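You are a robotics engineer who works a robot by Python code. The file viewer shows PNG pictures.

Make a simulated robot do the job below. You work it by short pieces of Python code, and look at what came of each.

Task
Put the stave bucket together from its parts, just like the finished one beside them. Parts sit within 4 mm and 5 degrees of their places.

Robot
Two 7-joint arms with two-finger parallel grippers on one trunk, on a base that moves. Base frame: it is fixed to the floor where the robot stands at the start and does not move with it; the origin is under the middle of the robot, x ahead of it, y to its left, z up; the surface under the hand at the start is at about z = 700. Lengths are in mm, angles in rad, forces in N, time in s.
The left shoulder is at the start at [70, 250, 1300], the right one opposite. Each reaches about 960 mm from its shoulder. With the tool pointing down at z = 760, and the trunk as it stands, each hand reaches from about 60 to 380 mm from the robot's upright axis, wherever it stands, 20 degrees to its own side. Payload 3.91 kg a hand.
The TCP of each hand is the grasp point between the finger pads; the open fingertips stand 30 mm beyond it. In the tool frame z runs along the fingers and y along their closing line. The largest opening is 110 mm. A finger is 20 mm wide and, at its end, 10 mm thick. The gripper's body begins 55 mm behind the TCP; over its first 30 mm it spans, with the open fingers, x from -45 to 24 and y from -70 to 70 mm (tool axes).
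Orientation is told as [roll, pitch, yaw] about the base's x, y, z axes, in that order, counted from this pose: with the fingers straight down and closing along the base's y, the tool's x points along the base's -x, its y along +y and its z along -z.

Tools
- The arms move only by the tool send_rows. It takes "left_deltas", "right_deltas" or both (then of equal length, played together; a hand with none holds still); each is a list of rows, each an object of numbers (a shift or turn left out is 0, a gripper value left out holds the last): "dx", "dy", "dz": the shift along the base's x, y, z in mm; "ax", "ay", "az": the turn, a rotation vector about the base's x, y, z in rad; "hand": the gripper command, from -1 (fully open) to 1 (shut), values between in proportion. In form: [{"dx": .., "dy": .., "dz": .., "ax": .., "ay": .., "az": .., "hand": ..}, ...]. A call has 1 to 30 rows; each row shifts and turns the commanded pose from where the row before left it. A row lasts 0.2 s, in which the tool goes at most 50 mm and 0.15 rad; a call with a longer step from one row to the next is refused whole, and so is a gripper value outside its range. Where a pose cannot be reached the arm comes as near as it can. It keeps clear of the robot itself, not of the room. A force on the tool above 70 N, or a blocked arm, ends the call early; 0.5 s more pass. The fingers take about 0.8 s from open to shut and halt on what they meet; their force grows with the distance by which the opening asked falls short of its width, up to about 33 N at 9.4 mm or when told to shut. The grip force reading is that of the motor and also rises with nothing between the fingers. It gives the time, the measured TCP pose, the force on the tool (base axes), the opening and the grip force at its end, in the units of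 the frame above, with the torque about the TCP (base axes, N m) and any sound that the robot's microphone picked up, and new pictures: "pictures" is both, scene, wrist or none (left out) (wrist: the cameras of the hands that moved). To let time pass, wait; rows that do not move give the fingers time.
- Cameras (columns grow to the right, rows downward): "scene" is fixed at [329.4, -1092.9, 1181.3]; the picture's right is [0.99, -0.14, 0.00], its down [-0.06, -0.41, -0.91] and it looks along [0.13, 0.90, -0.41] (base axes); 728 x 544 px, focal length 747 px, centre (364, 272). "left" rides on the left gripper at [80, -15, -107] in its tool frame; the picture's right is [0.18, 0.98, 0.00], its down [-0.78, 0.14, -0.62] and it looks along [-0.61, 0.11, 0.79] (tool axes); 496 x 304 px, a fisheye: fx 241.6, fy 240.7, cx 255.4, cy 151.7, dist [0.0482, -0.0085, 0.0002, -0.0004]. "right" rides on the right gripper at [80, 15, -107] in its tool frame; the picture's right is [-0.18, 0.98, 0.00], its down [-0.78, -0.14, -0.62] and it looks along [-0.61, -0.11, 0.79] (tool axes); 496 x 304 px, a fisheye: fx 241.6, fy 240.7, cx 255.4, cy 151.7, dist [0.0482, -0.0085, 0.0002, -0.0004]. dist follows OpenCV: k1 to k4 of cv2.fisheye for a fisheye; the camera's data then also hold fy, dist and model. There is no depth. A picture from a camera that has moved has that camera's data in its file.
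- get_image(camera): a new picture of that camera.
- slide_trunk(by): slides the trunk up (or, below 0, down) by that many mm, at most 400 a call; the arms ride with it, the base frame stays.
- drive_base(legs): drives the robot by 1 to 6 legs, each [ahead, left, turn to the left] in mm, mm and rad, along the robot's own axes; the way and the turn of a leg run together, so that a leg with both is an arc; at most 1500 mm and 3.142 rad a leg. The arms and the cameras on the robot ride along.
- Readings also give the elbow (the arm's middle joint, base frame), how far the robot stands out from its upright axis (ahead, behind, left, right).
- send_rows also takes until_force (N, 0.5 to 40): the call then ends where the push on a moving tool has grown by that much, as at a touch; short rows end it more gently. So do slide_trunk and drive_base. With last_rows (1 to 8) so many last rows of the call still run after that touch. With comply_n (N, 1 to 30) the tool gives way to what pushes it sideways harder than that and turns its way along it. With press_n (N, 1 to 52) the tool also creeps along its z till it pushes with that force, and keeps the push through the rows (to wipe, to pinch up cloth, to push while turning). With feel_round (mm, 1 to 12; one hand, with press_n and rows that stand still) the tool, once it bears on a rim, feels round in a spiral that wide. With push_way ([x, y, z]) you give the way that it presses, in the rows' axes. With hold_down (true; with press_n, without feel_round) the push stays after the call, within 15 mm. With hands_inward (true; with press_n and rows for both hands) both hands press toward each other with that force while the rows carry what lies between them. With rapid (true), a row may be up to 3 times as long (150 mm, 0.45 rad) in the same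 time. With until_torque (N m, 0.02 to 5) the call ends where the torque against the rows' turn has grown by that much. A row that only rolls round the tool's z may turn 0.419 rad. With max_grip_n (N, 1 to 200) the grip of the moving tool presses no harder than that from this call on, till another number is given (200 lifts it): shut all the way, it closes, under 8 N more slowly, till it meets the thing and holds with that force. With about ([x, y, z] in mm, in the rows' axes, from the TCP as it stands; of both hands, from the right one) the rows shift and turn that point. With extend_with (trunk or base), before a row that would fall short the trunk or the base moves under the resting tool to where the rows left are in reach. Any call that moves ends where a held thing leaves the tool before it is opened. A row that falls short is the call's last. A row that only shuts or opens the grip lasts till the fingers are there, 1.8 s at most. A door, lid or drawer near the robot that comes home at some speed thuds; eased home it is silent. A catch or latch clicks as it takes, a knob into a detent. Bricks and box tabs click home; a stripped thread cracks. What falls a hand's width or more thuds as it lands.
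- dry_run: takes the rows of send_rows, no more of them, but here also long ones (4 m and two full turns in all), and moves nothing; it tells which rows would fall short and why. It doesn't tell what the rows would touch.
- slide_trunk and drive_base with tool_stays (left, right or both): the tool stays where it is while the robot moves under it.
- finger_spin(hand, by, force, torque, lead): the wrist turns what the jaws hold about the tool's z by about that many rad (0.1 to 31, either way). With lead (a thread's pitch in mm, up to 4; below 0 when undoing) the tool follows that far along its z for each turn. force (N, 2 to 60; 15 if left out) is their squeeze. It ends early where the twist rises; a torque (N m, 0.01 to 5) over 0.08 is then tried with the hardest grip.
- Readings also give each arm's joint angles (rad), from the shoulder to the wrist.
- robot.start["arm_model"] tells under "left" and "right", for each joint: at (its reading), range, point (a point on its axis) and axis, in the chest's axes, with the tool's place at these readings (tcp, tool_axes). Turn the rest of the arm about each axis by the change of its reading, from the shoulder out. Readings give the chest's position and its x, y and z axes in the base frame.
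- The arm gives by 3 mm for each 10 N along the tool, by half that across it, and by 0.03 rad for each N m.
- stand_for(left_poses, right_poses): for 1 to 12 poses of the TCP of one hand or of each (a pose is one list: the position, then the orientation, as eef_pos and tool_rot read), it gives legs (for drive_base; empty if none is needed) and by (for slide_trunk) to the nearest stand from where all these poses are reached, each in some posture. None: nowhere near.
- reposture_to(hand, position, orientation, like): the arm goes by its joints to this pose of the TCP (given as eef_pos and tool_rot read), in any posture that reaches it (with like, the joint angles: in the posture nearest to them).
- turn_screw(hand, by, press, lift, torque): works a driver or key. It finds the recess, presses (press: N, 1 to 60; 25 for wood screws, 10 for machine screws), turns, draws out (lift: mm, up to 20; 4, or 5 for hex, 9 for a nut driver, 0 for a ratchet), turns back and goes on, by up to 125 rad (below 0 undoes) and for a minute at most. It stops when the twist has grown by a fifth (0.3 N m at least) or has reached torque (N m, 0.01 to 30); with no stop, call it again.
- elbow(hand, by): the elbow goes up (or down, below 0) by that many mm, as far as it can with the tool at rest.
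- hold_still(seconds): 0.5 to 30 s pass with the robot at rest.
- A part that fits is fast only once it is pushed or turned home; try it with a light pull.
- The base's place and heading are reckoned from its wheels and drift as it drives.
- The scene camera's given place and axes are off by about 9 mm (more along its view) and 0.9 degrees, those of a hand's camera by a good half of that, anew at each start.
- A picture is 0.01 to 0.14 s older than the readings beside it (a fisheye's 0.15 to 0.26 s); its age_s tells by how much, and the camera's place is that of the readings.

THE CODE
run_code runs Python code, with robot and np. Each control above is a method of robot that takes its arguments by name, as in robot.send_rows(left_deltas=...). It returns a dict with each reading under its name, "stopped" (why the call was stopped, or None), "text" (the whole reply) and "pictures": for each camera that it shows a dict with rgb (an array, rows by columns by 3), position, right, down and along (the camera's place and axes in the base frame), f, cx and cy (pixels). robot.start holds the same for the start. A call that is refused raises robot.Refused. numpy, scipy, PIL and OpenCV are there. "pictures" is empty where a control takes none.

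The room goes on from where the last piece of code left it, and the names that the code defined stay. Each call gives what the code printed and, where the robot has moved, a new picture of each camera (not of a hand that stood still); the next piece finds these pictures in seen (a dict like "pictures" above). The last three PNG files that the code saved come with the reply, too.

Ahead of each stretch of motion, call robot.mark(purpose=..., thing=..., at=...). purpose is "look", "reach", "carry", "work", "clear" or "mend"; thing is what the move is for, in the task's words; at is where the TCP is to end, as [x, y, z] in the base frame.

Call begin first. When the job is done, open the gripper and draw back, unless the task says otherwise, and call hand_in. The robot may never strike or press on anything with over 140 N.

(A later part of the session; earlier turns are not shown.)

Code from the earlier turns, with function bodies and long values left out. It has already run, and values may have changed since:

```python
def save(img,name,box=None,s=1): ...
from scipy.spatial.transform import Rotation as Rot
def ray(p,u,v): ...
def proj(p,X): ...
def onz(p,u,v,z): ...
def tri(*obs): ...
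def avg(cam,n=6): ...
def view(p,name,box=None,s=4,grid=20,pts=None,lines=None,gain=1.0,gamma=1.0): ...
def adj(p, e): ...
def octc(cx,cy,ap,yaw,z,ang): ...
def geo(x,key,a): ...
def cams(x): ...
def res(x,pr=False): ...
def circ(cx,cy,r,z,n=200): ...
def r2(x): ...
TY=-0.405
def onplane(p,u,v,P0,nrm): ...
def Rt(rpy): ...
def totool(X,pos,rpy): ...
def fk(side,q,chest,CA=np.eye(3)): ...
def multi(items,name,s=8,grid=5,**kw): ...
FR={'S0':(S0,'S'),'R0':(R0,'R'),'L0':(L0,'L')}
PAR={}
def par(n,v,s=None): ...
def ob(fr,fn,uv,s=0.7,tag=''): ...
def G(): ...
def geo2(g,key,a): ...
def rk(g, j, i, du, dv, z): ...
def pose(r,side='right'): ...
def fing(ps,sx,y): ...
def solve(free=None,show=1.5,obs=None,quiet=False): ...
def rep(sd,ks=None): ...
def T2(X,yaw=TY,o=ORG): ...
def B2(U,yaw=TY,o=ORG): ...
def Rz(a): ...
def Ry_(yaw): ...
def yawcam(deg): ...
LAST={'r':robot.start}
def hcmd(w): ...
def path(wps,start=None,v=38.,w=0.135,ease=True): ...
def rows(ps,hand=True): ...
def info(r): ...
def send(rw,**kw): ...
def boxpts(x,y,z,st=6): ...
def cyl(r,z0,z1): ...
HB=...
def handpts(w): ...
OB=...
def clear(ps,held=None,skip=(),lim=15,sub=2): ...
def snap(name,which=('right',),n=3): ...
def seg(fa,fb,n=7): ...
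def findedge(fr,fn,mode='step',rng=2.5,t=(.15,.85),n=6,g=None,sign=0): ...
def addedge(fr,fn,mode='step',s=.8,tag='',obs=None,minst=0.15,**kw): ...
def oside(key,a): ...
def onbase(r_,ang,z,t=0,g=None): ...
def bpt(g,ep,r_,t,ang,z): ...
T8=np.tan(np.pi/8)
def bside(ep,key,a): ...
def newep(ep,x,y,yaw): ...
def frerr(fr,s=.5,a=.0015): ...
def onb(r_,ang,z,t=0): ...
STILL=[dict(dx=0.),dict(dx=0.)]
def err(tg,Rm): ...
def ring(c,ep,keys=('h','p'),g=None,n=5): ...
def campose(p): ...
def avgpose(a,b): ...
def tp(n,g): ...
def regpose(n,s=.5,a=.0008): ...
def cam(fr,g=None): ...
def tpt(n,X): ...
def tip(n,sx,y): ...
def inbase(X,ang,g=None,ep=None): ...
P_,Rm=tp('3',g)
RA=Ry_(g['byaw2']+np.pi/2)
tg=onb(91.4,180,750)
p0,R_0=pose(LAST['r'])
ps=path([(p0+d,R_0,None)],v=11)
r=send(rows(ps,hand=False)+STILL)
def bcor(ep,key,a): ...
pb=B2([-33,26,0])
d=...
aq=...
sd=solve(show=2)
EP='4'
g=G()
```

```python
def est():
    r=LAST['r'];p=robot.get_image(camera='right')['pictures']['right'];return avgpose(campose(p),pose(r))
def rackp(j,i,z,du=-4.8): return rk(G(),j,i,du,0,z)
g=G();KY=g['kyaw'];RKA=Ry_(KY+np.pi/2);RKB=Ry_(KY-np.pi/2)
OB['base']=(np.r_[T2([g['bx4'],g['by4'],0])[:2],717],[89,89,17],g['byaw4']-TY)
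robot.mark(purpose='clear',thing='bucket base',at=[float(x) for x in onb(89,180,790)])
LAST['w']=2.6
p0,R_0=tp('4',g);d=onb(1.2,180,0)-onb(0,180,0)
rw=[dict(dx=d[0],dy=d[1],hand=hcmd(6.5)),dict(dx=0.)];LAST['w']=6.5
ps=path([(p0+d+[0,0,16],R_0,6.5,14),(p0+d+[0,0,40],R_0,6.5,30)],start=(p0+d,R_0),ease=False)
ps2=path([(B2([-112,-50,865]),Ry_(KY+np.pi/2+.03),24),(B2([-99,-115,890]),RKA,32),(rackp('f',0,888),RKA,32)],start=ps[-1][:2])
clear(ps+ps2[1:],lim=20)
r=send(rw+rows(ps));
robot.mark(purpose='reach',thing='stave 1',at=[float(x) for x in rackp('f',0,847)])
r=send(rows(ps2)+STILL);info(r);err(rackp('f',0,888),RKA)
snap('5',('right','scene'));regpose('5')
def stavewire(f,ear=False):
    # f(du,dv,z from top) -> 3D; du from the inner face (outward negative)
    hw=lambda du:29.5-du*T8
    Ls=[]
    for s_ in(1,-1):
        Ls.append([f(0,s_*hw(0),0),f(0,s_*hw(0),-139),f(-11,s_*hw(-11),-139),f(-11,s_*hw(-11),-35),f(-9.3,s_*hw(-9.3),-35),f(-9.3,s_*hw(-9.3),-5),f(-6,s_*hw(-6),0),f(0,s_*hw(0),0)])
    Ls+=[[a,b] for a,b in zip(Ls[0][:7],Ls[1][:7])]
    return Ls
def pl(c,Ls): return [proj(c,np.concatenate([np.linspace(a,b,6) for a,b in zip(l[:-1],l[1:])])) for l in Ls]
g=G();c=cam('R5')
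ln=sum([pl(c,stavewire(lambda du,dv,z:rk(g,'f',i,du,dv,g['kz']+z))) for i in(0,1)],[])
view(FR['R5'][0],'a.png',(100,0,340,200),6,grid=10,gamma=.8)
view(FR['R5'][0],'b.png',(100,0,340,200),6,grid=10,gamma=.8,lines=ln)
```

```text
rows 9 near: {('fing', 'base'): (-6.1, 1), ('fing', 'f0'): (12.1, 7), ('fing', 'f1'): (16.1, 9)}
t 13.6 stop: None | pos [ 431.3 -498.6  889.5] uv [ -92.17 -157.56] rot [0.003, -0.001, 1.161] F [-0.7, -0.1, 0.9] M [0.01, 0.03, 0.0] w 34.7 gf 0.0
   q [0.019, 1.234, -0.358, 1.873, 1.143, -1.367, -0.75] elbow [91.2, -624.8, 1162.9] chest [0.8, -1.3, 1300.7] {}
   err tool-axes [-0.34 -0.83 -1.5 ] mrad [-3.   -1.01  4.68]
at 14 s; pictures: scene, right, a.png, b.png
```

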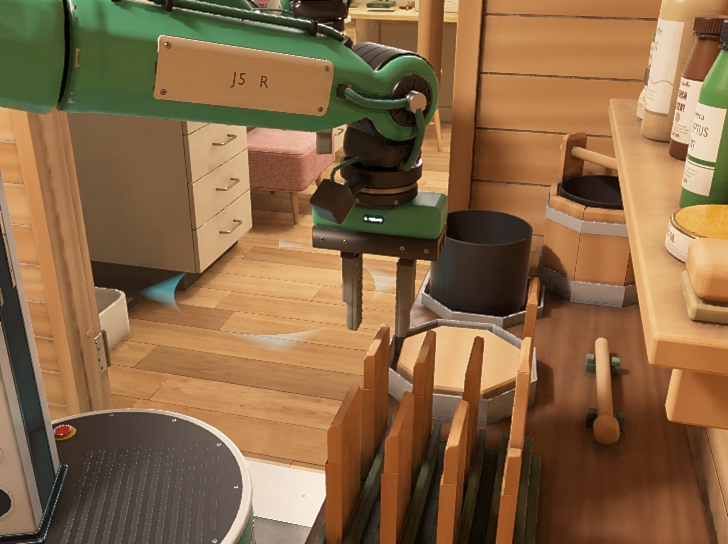

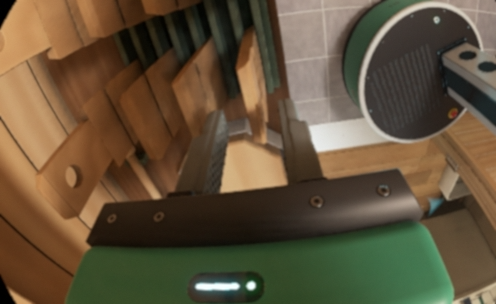

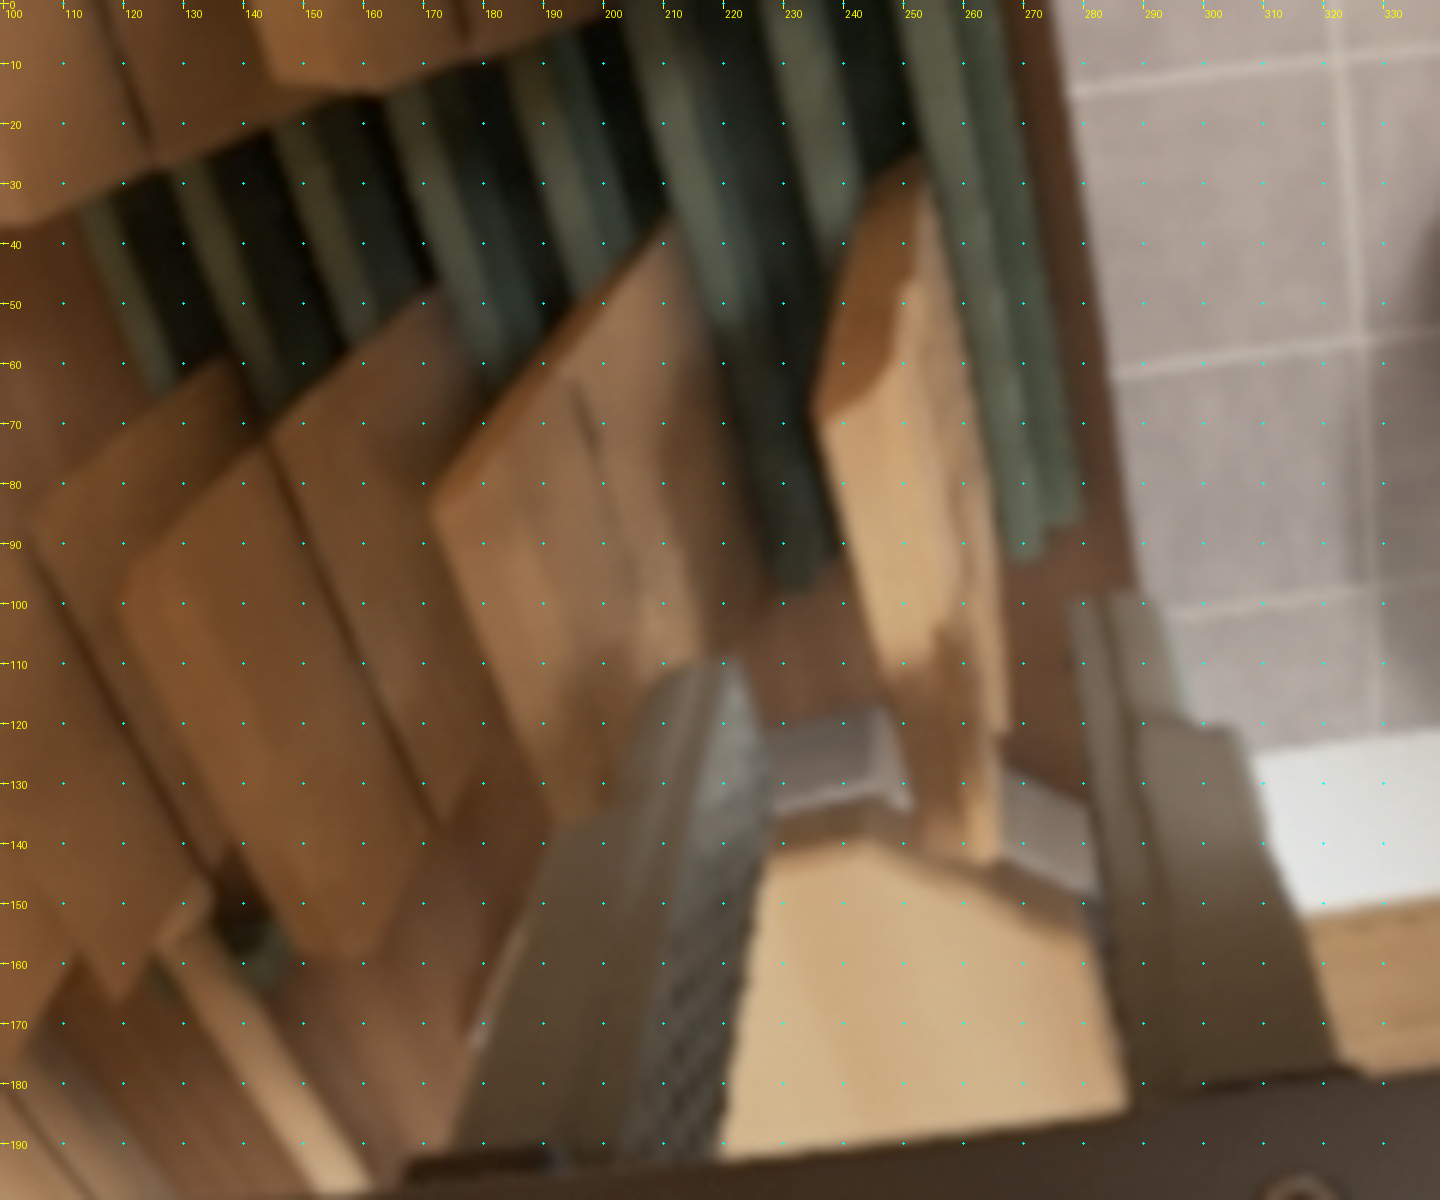

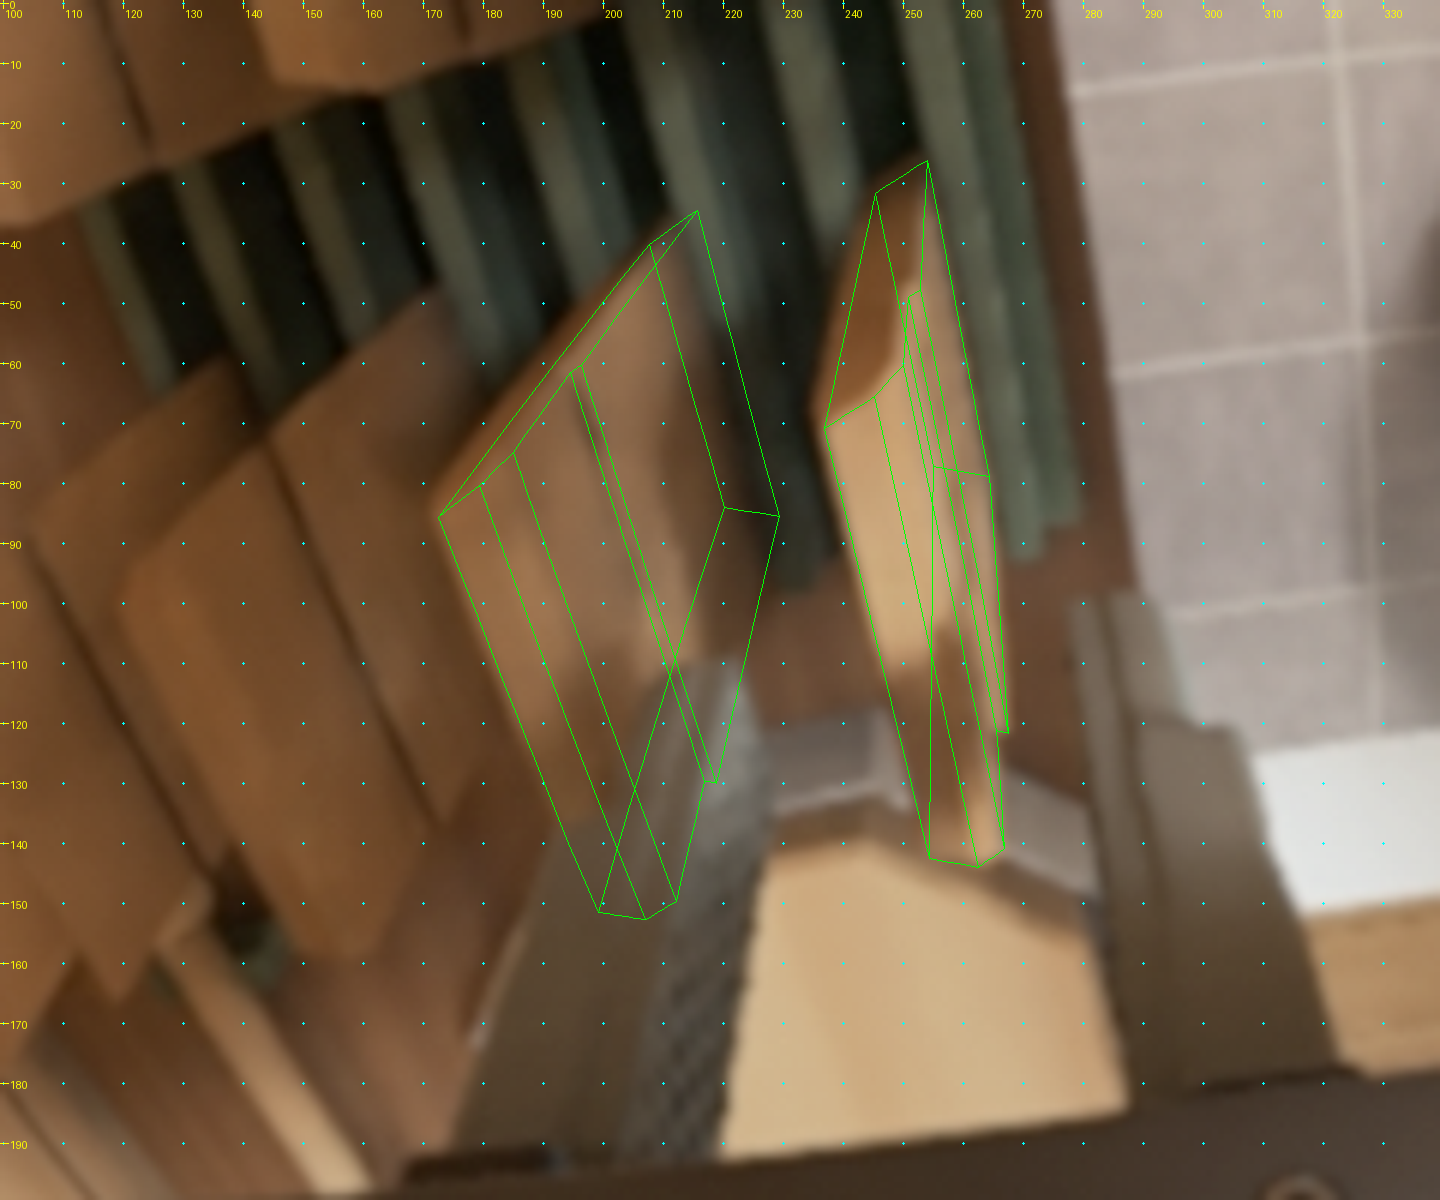

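```python
def rows(ps,hand=True):
    o=[];wl=ps[0][2];wend=ps[-1][2]
    for k,(a,b) in enumerate(zip(ps[:-1],ps[1:])):
        d=b[0]-a[0];r=Rot.from_matrix(b[1]@a[1].T).as_rotvec()
        q=dict(dx=float(d[0]),dy=float(d[1]),dz=float(d[2]),ax=float(r[0]),ay=float(r[1]),az=float(r[2]))
        w=b[2]
        if abs(w-wend)<4 and abs(w-wl)>1e-6: w=wend
        if hand and abs(w-wl)>1e-6 and (abs(w-wl)>=4 or (w==wend and abs(wl-wend)>=3)): q['hand']=hcmd(w);wl=w
        o.append(q)
    return o
par('th',11.3,1);par('tu',9.3,1);par('tt',6,1);par('zc',5,1.5);par('zs',35,1);par('sl',140,3)
def sp(g,name,s_):
    # named corner of a stave (outward, along, up from the top), s_ = +1 / -1 end
    o,z={'it':(0,0),'ib':(0,-g['sl']),'ob':(g['th'],-g['sl']),'os':(g['th'],-g['zs']),'us':(g['tu'],-g['zs']),'uc':(g['tu'],-g['zc']),'ot':(g['tt'],0),'is':(0,-g['zs'])}[name]
    return np.array([o,s_*(g['sw']/2+o*T8),z])
def inrack(j,i): return lambda g,X:rk(g,j,i,-X[0],-X[1],g['kz']+X[2])
def spt(pl_,name,s_): return lambda g:pl_(g,sp(g,name,s_))
def sseg(pl_,a,b): return seg(spt(pl_,*a),spt(pl_,*b))
def swire(c,pl_,g=None):
    g=g or G();nm=['it','ib','ob','os','us','uc','ot','it']
    Ls=[[pl_(g,sp(g,n,s_)) for n in nm] for s_ in(1,-1)];Ls+=[[a,b] for a,b in zip(Ls[0][:7],Ls[1][:7])]
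    return pl(c,Ls)
f0,f1,f2=inrack('f',0),inrack('f',1),inrack('f',2)
for p_,n,s_,uv in[(f0,'it',1,(235.5,70)),(f0,'ot',1,(244.5,65.3)),(f0,'us',1,(249.3,47.5)),(f0,'os',-1,(267.7,121.5)),(f0,'ot',-1,(262,144)),(f1,'it',1,(171,85)),(f2,'it',1,(119,99)),(f2,'os',1,(144.5,72)),(f2,'os',-1,(174,137))]: ob('R5',spt(p_,n,s_),uv,.9,n)
aq=[]
for p_,a,b,kw in[(f0,('it',1),('it',-1),dict(t=(.1,.6))),(f0,('it',1),('ib',1),dict(t=(.1,.6))),(f0,('ob',1),('ob',-1),{}),(f0,('os',-1),('ob',-1),dict(t=(.1,.5))),(f1,('it',1),('it',-1),dict(t=(.1,.6))),(f1,('it',1),('ib',1),dict(t=(.1,.6))),(f0,('it',1),('ot',1),dict(n=2,t=(.3,.7)))]:
    if a[0]=='ob': continue
    aq+=list(addedge('R5',sseg(p_,a,b),'step',.7,'f',rng=3,**kw))
for n,uv in[('os',(360.3,389)),('is',(373.3,388.8)),('uc',(363.3,359.5)),('ot',(367,355.7))]: ob('S0',spt(f0,n,1),uv,.5,n)
n0_=inrack('n',0)
for n,uv in[('os',(324.7,463.5)),('is',(340.3,462.5)),('uc',(326.7,430)),('ot',(331,426)),('us',(327.5,463))]: ob('S0',spt(n0_,n,1),uv,.5,n)
PR5=FR['R5'][2]['right_gripper_width']/2
for sx,y,uv in[(1,-PR5,(222.3,108.7)),(1,PR5,(277.5,99.5))]: ob('R5',tip('5',sx,y),uv,.7,'tipR')
sd=solve(show=2.3);rep(sd,[k for k in sd if k[0] not in 'T'])
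g=G();view(FR['R5'][0],'b.png',(100,0,340,200),6,grid=10,gamma=.8,lines=swire(cam('R5'),f0),pts=aq)
def gripR(j,i,AB): return Ry_(G()['kyaw']+(np.pi/2 if AB=='A' else -np.pi/2))
def gripP(j,i,z=0): g=G();return inrack(j,i)(g,[g['tu']/2,0,z])
P_,Rm=tp('5',g);print(Rm.T@(gripP('f',0)-P_))
```

```text
off L2 h247.5 [-1.9   2.39]
  off R4 p247.5 [ 1.16 -2.62]
S0=-0.3±1.4; S1=-9.6±1.3; S2=-13.4±1.8; S3=-0.0046±0.0014; S4=0.0034±0.0015; S5=-0.0053±0.0014; R0=2.8±0.3; R1=1.1±0.5; R2=-0.9±0.6; R3=-0.0107±0.0021; R4=-0.0081±0.0019; R5=0.0011±0.0017; L0=2.9±0.5; L1=4.1±0.7; L2=0.3±0.9; L3=-0.0028±0.0029; L4=0.0029±0.0022; L5=-0.0017±0.0020; bx=579.6±0.5; by=-390.8±0.5; byaw=-0.3307±0.0029; ap=87.5±0.2; zT=733.5±0.7; z0=699.8±0.9; app=70.7±0.2; zp=733.7±0.8; ux=648.2±0.8; uy=-147.0±0.8; uyaw=-0.3917±0.0072; uap=85.4±0.4; uh=17.5±0.6; fx=841.7±1.5; fy=-104.8±1.8; fyaw=-0.3974±0.0146; fz=809.4±1.1; kx=413.6±0.6; ky=-550.9±0.5; kyaw=-0.4033±0.0036; kdu=45.5±0.3; kdv=108.9±0.6; sw=59.0±0.4; kz=847.5±0.8; ftip=30.1±0.5; fw=9.8±0.2; dun0=-0.1±0.4; dvn0=0.2±0.4; duf0=0.1±0.4; dvf0=-0.1±0.4; dun1=-0.1±0.4; dvn1=-0.1±0.4; duf1=-0.1±0.3; dvf1=0.5±0.5; dun2=0.0±0.4; dvn2=-0.1±0.5; duf2=0.1±0.4; dvf2=-0.3±0.4; dun3=0.0±0.5; dvn3=-0.0±0.5; duf3=-0.0±0.5; dvf3=0.0±0.5; bx2=615.4±0.5; by2=-335.2±0.5; byaw2=-0.3361±0.0028; pad=0.8±0.2; apo=88.7±0.4; apc=73.1±0.3; api=84.1±0.4; ch=2.9±0.5; zg=702.0±1.5; bx4=558.2±0.5; by4=-353.5±0.6; byaw4=-0.3309±0.0028; th=11.3±0.3; tu=9.1±0.3; tt=6.1±0.3; zc=3.5±0.4; zs=35.3±0.3; sl=140.0±3.0
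[ 0.51 -0.42 41.39]
at 14 s; pictures: b.png
```

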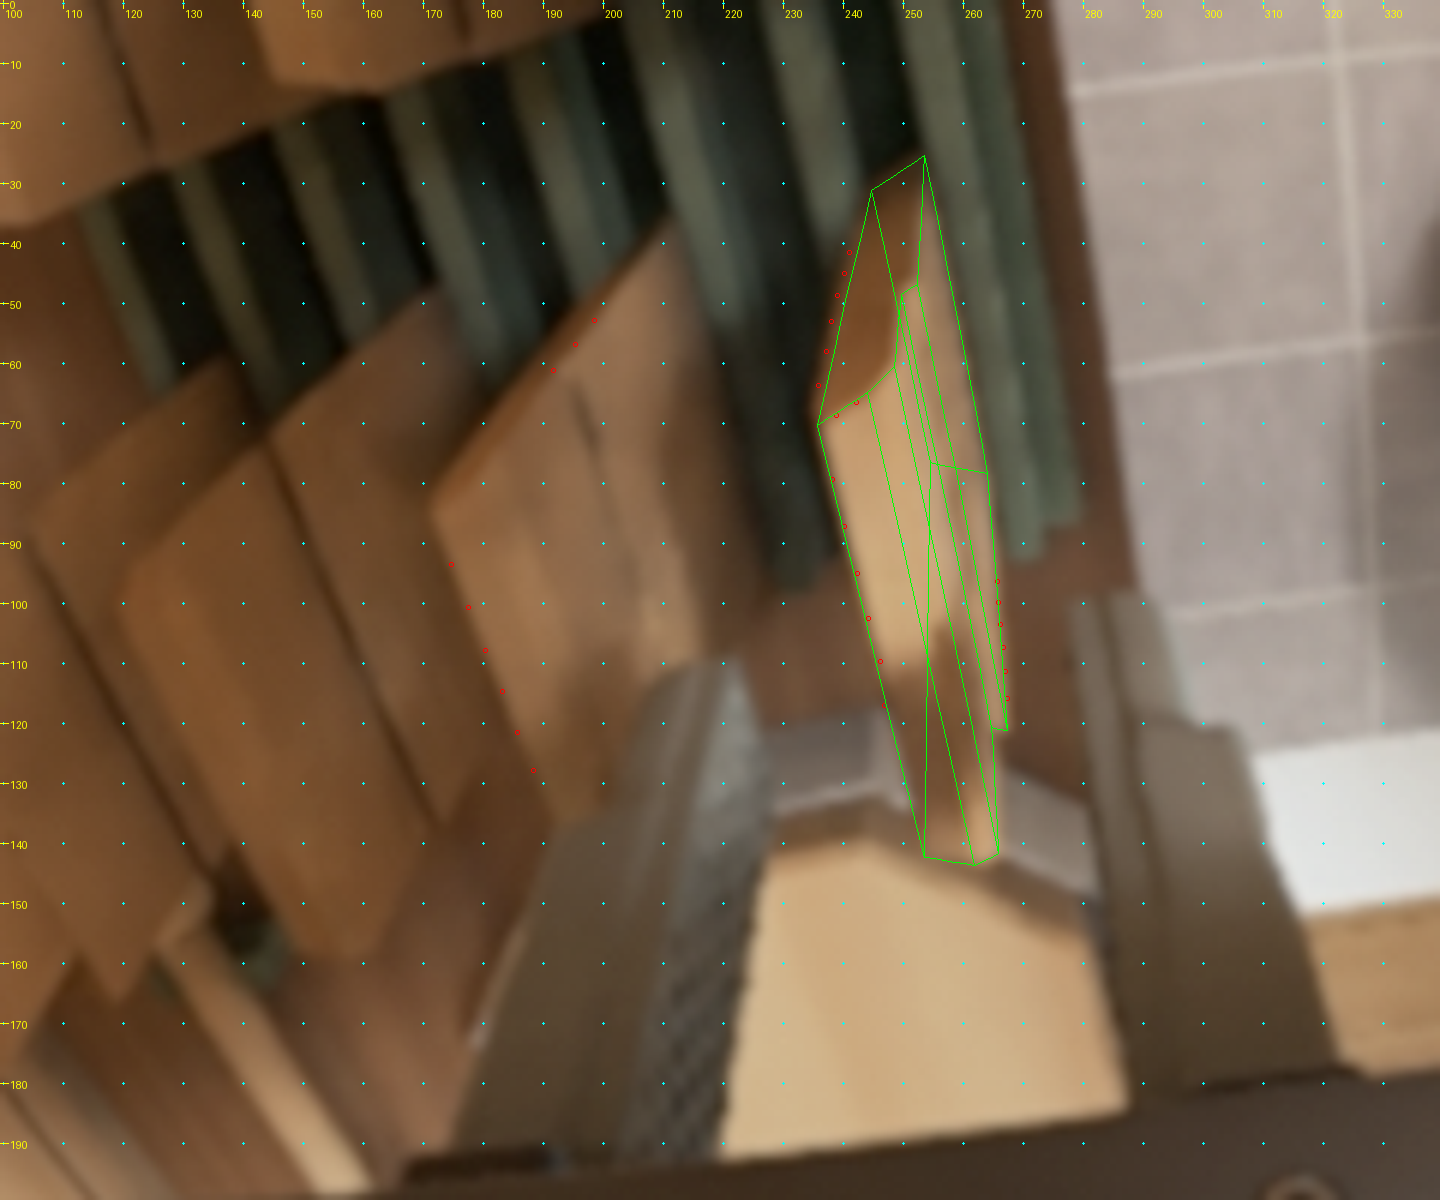

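```python
for o in[((cam('S0'),392.5,415.5),(cam('R5'),232,98)),((cam('S0'),437.5,422),(cam('R5'),183,112))][:1]:
    X,e=tri(*o);print('rail',T2(X),e)
print('rail',[T2(onz(cam('S0'),*uv,z)) for uv in[(437.5,422),(482,429)] for z in(730,740)],[T2(onz(cam('R5'),270,93,z)) for z in(730,740)])
LAST['w']=34.7
tg=gripP('f',0);RG=gripR('f',0,'A')
ps=path([(tg,RG,22)],start=(P_,Rm),v=20);clear(ps,lim=10)
r=send(rows(ps)+[dict(hand=hcmd(10)),dict(hand=1.0),dict(dx=0.),dict(dx=0.)],max_grip_n=200);info(r);err(tg,RG)
snap('6',('right',));regpose('6')
view(FR['R6'][0],'a.png',(190,0,310,200),7,grid=10,gamma=.8)
view(FR['R6'][0],'b.png',(190,0,310,200),7,grid=10,gamma=.8,lines=swire(cam('R6'),f0))
```

```text
rail [ -71.3  -131.88  752.51] [10.7, 10.7]
rail [array([ -37.7 , -109.71,  730.  ]), array([ -35.81, -123.51,  740.  ]), array([   8.52, -109.52,  730.  ]), array([   9.42, -123.32,  740.  ])] [array([-103.79, -113.01,  730.  ]), array([-104.05, -117.65,  740.  ])]
rows 4 near: {('fing', 'f0'): (2.8, 4)}
t 15.9 stop: None | pos [ 430.8 -498.6  846.1] uv [ -92.63 -157.76] rot [0.001, 0.005, 1.167] F [0.1, -0.8, -0.1] M [0.01, -0.04, 0.0] w 8.9 gf 33.3
   q [0.028, 1.164, -0.41, 1.803, 1.072, -1.332, -0.782] elbow [89.4, -612.9, 1134.4] chest [0.6, -1.3, 1300.7] {}
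   err tool-axes [-0.51  0.25  1.41] mrad [-1.    5.    0.52]
at 16 s; pictures: scene, right, a.png, b.png
```

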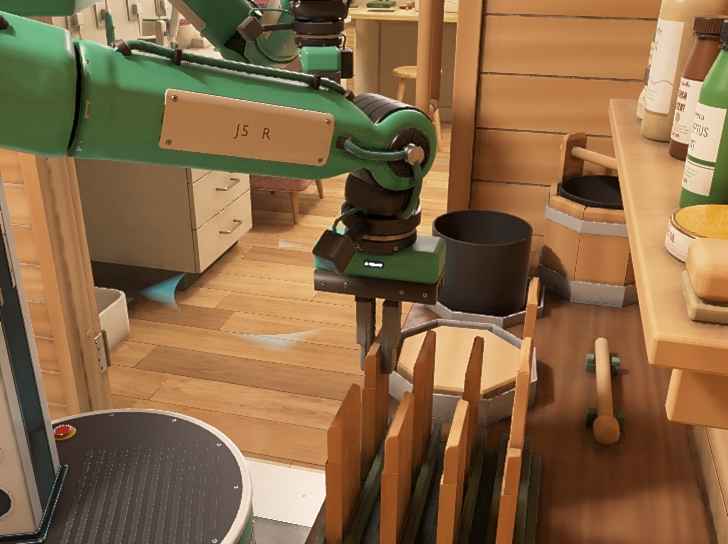

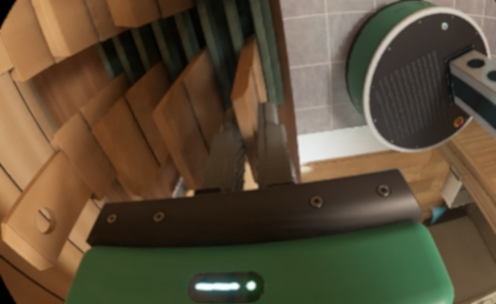

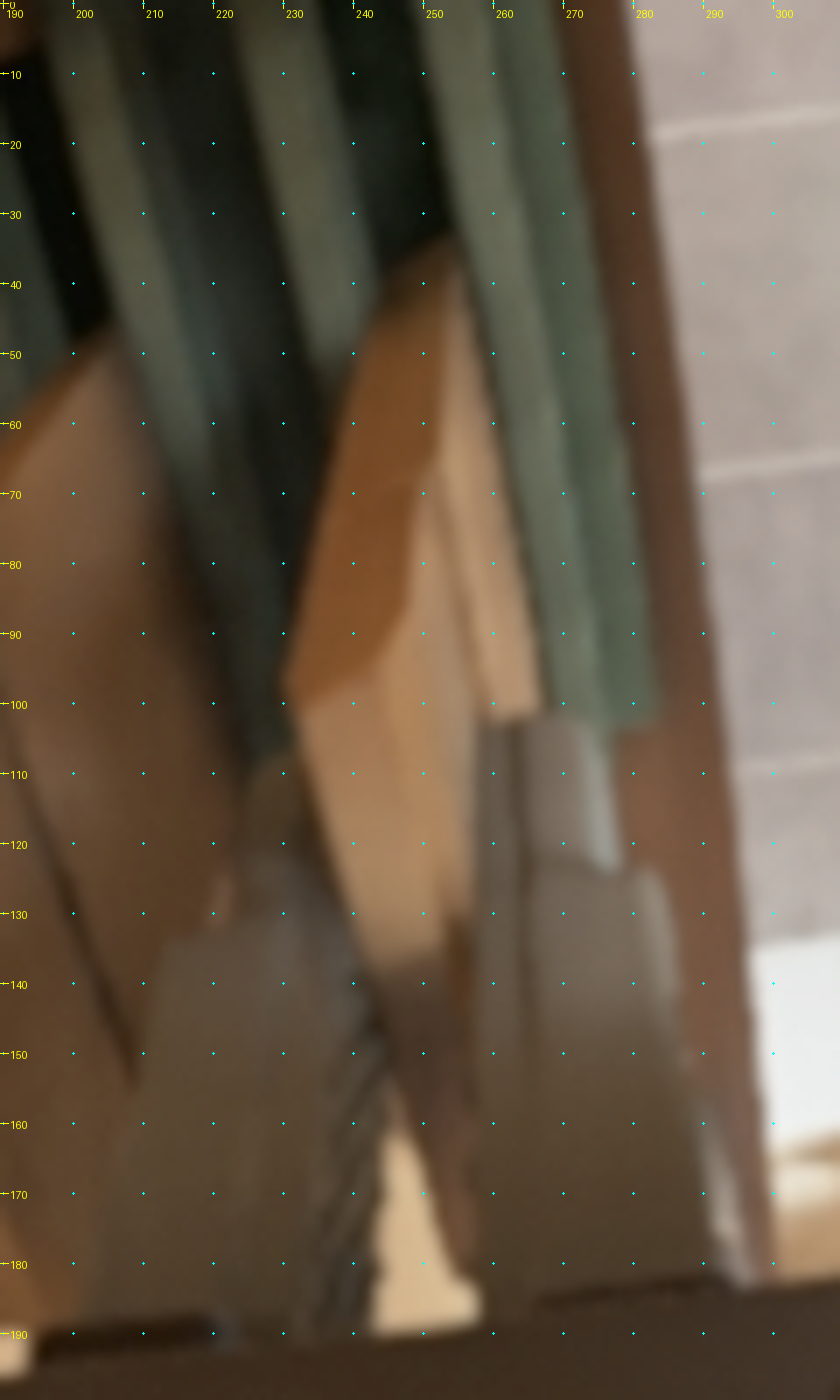

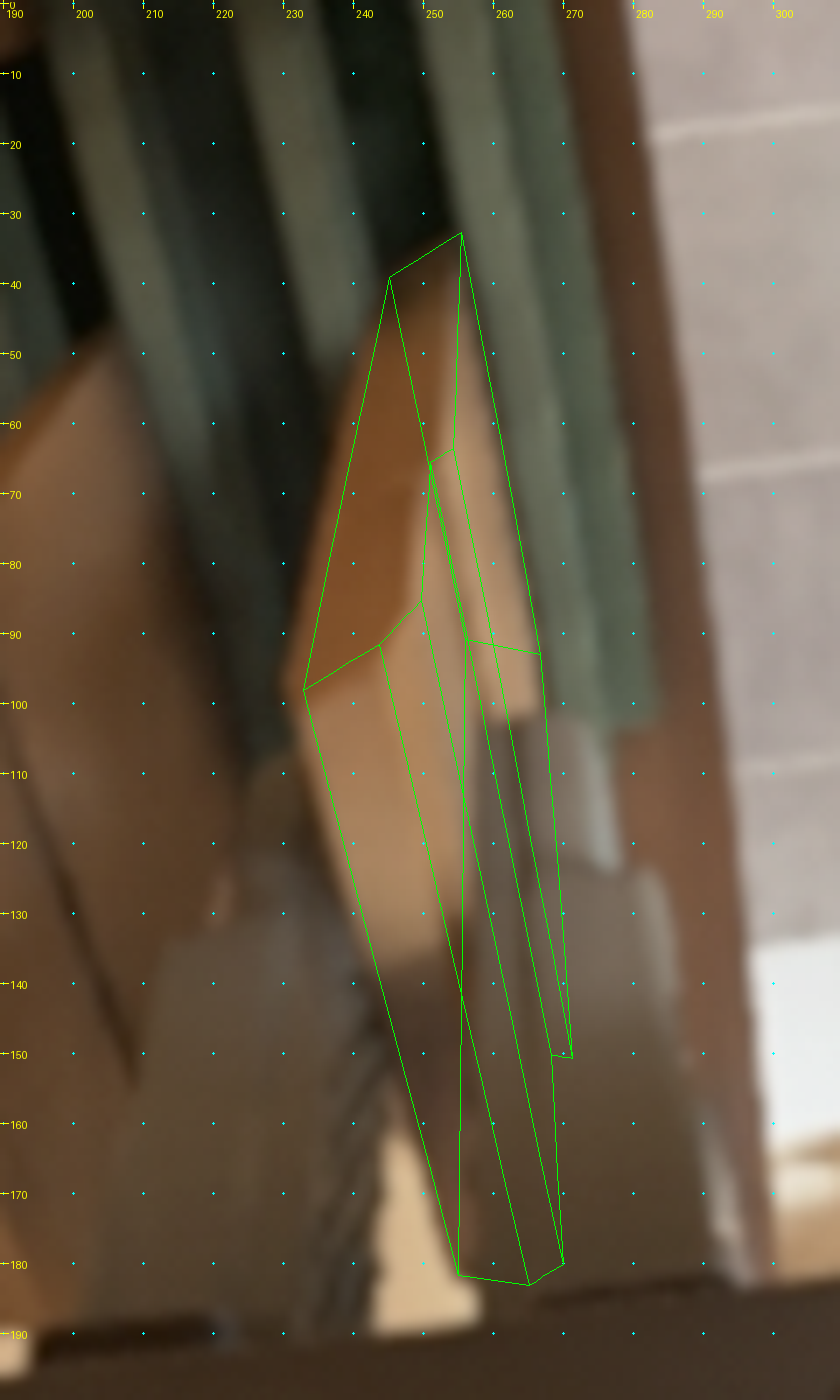

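```python
def newheld(k,AB,n,src=None):
    # held stave k: pose errors in the tool frame; start from where the rack model puts it
    HELD[k]=AB
    for i,s_ in enumerate([1.2,.3,1.2,.006,.008,.006]): par(f'h{k}_{i}',0,s_)
    if src is not None:
        g=G();P_,Rm=tp(n,g);X=Rm.T@(src(g,[g['tu']/2,0,0])-P_);e=Rot.from_matrix(Rm.T@Ry_(g['kyaw']+(np.pi/2 if AB=='A' else -np.pi/2))).as_rotvec()
        par(f'h{k}_0',X[0],1.);par(f'h{k}_2',X[2],1.);par(f'h{k}_4',e[1],.005)
HELD={}
def h2t(k,g,X):
    sg=1 if HELD[k]=='A' else -1
    Y=np.array([sg*X[1],sg*(X[0]-g['tu']/2),-X[2]]);e=np.array([g[f'h{k}_{i}'] for i in range(6)])
    return Rot.from_rotvec(e[3:]).apply(Y)+e[:3]
def inhand(k,n):
    def f(g,X):
        P_,Rm=tp(n,g);return P_+Rm@h2t(k,g,X)
    return f
def heldpts(k,ear=False):
    g=G();Pn=boxpts((0,11.3),(-34,34),(-141,0),8);return np.array([h2t(k,g,X) for X in Pn])
def slotpose(k,ang,zb,dr=0,dt=0,ep=None):
    # tool pose that puts held stave k upright over slot ang, its foot at height zb
    g=G();ep=ep or EP;yw=g['byaw'+ep]+np.radians(ang)
    Rm=Ry_(yw+(-np.pi/2 if HELD[k]=='A' else np.pi/2))@Rot.from_rotvec([g[f'h{k}_{i}'] for i in(3,4,5)]).as_matrix().T
    X=bpt(g,ep,RIN+dr,dt,ang,zb)
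    return X-Rm@h2t(k,g,[0,0,-g['sl']]),Rm
RIN=73.4
newheld(1,'A','6',f0);print({k:round(v[0],4) for k,v in PAR.items() if k[:2]=='h1'})
del OB['f0']
tg,RS=slotpose(1,0,744)
P_,Rm=tp('6',G());LAST['w']=9
yA=G()['kyaw']+np.pi/2
ps=path([(P_+[0,0,20],Rm,None,14),(P_+[0,0,40],Rm,None,22),(B2([-88,-105,890]),Ry_(yA-.08),None,30),(B2([-70,-50,890]),Ry_(yA-.55)),(B2([-20,10,888]),Ry_(yA-1.8)),(tg,RS)],start=(P_,Rm),w=.145)
clear(ps,heldpts(1),lim=20);rw=rows(ps,False);print(len(rw),robot.dry_run(right_deltas=rw[:30])['text'],T2(tg))
```

```text
{'h1_0': 0.3269, 'h1_1': 0.0, 'h1_2': -0.6914, 'h1_3': 0.0, 'h1_4': -0.0054, 'h1_5': 0.0}
rows 26 near: {('fing', 'f1'): (16.5, 1), ('held', 'bench'): (10.0, 1), ('held', 'rack'): (-16.2, 1), ('held', 'base'): (9.0, 26), ('body', 'shelf'): (3.3, 26)}
26 every row is in reach [ 45.11  31.23 883.3 ]
at 16 s; pictures: scene
```

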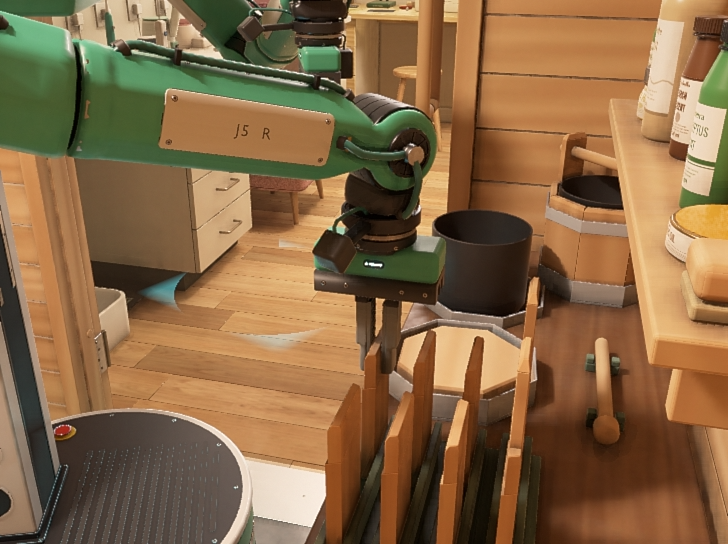

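```python
par('sl',142,1.5)
HB['body']=np.r_[boxpts((-24,24),(-56,56),(-92,-52)),boxpts((-45,-24),(-30,30),(-92,-53))]
tg,RS=slotpose(1,0,740.5)
ps=path([(P_+[0,0,20],Rm,None,14),(P_+[0,0,41],Rm,None,22),(B2([-88,-105,890]),Ry_(yA-.08),None,30),(B2([-70,-50,890]),Ry_(yA-.55)),(B2([-20,10,887]),Ry_(yA-1.8)),(tg,RS)],start=(P_,Rm),w=.145)
clear(ps,heldpts(1),lim=20);rw=rows(ps,False)
robot.mark(purpose='carry',thing='stave 1',at=[float(x) for x in slotpose(1,0,702)[0]])
r=send(rw+STILL);info(r);err(tg,RS)
snap('7',('right','scene'));regpose('7')
c=cam('R7')
view(FR['R7'][0],'a.png',(150,0,330,130),8,grid=10,gamma=.8)
view(FR['R7'][0],'b.png',(0,0,400,200),4,grid=10,gamma=.8,lines=swire(c,inhand(1,'7')),pts=ring(c,EP))
view(FR['S7'][0],'c.png',(360,100,660,430),4,grid=10,lines=swire(cam('S7'),inhand(1,'7')),pts=ring(cam('S7'),EP,n=2))
```

```text
rows 26 near: {('fing', 'f1'): (16.5, 1), ('held', 'bench'): (10.0, 1), ('held', 'rack'): (-16.2, 1), ('held', 'base'): (7.5, 26), ('body', 'shelf'): (5.7, 26)}
t 21.6 stop: None | pos [ 630.4 -379.   882.3] uv [43.7  30.81] rot [0.0, 0.003, -1.898] F [-0.6, 0.6, 0.0] M [-0.01, 0.01, 0.02] w 8.9 gf 33.0
   q [0.503, 0.323, -0.072, 1.391, 0.337, -1.88, 1.909] elbow [272.2, -379.2, 974.5] chest [1.1, -0.8, 1300.8] {}
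   err tool-axes [-0.31 -1.45 -0.49] mrad [ 0.02 -2.38 -3.69]
at 22 s; pictures: scene, right, a.png, b.png, c.png
```

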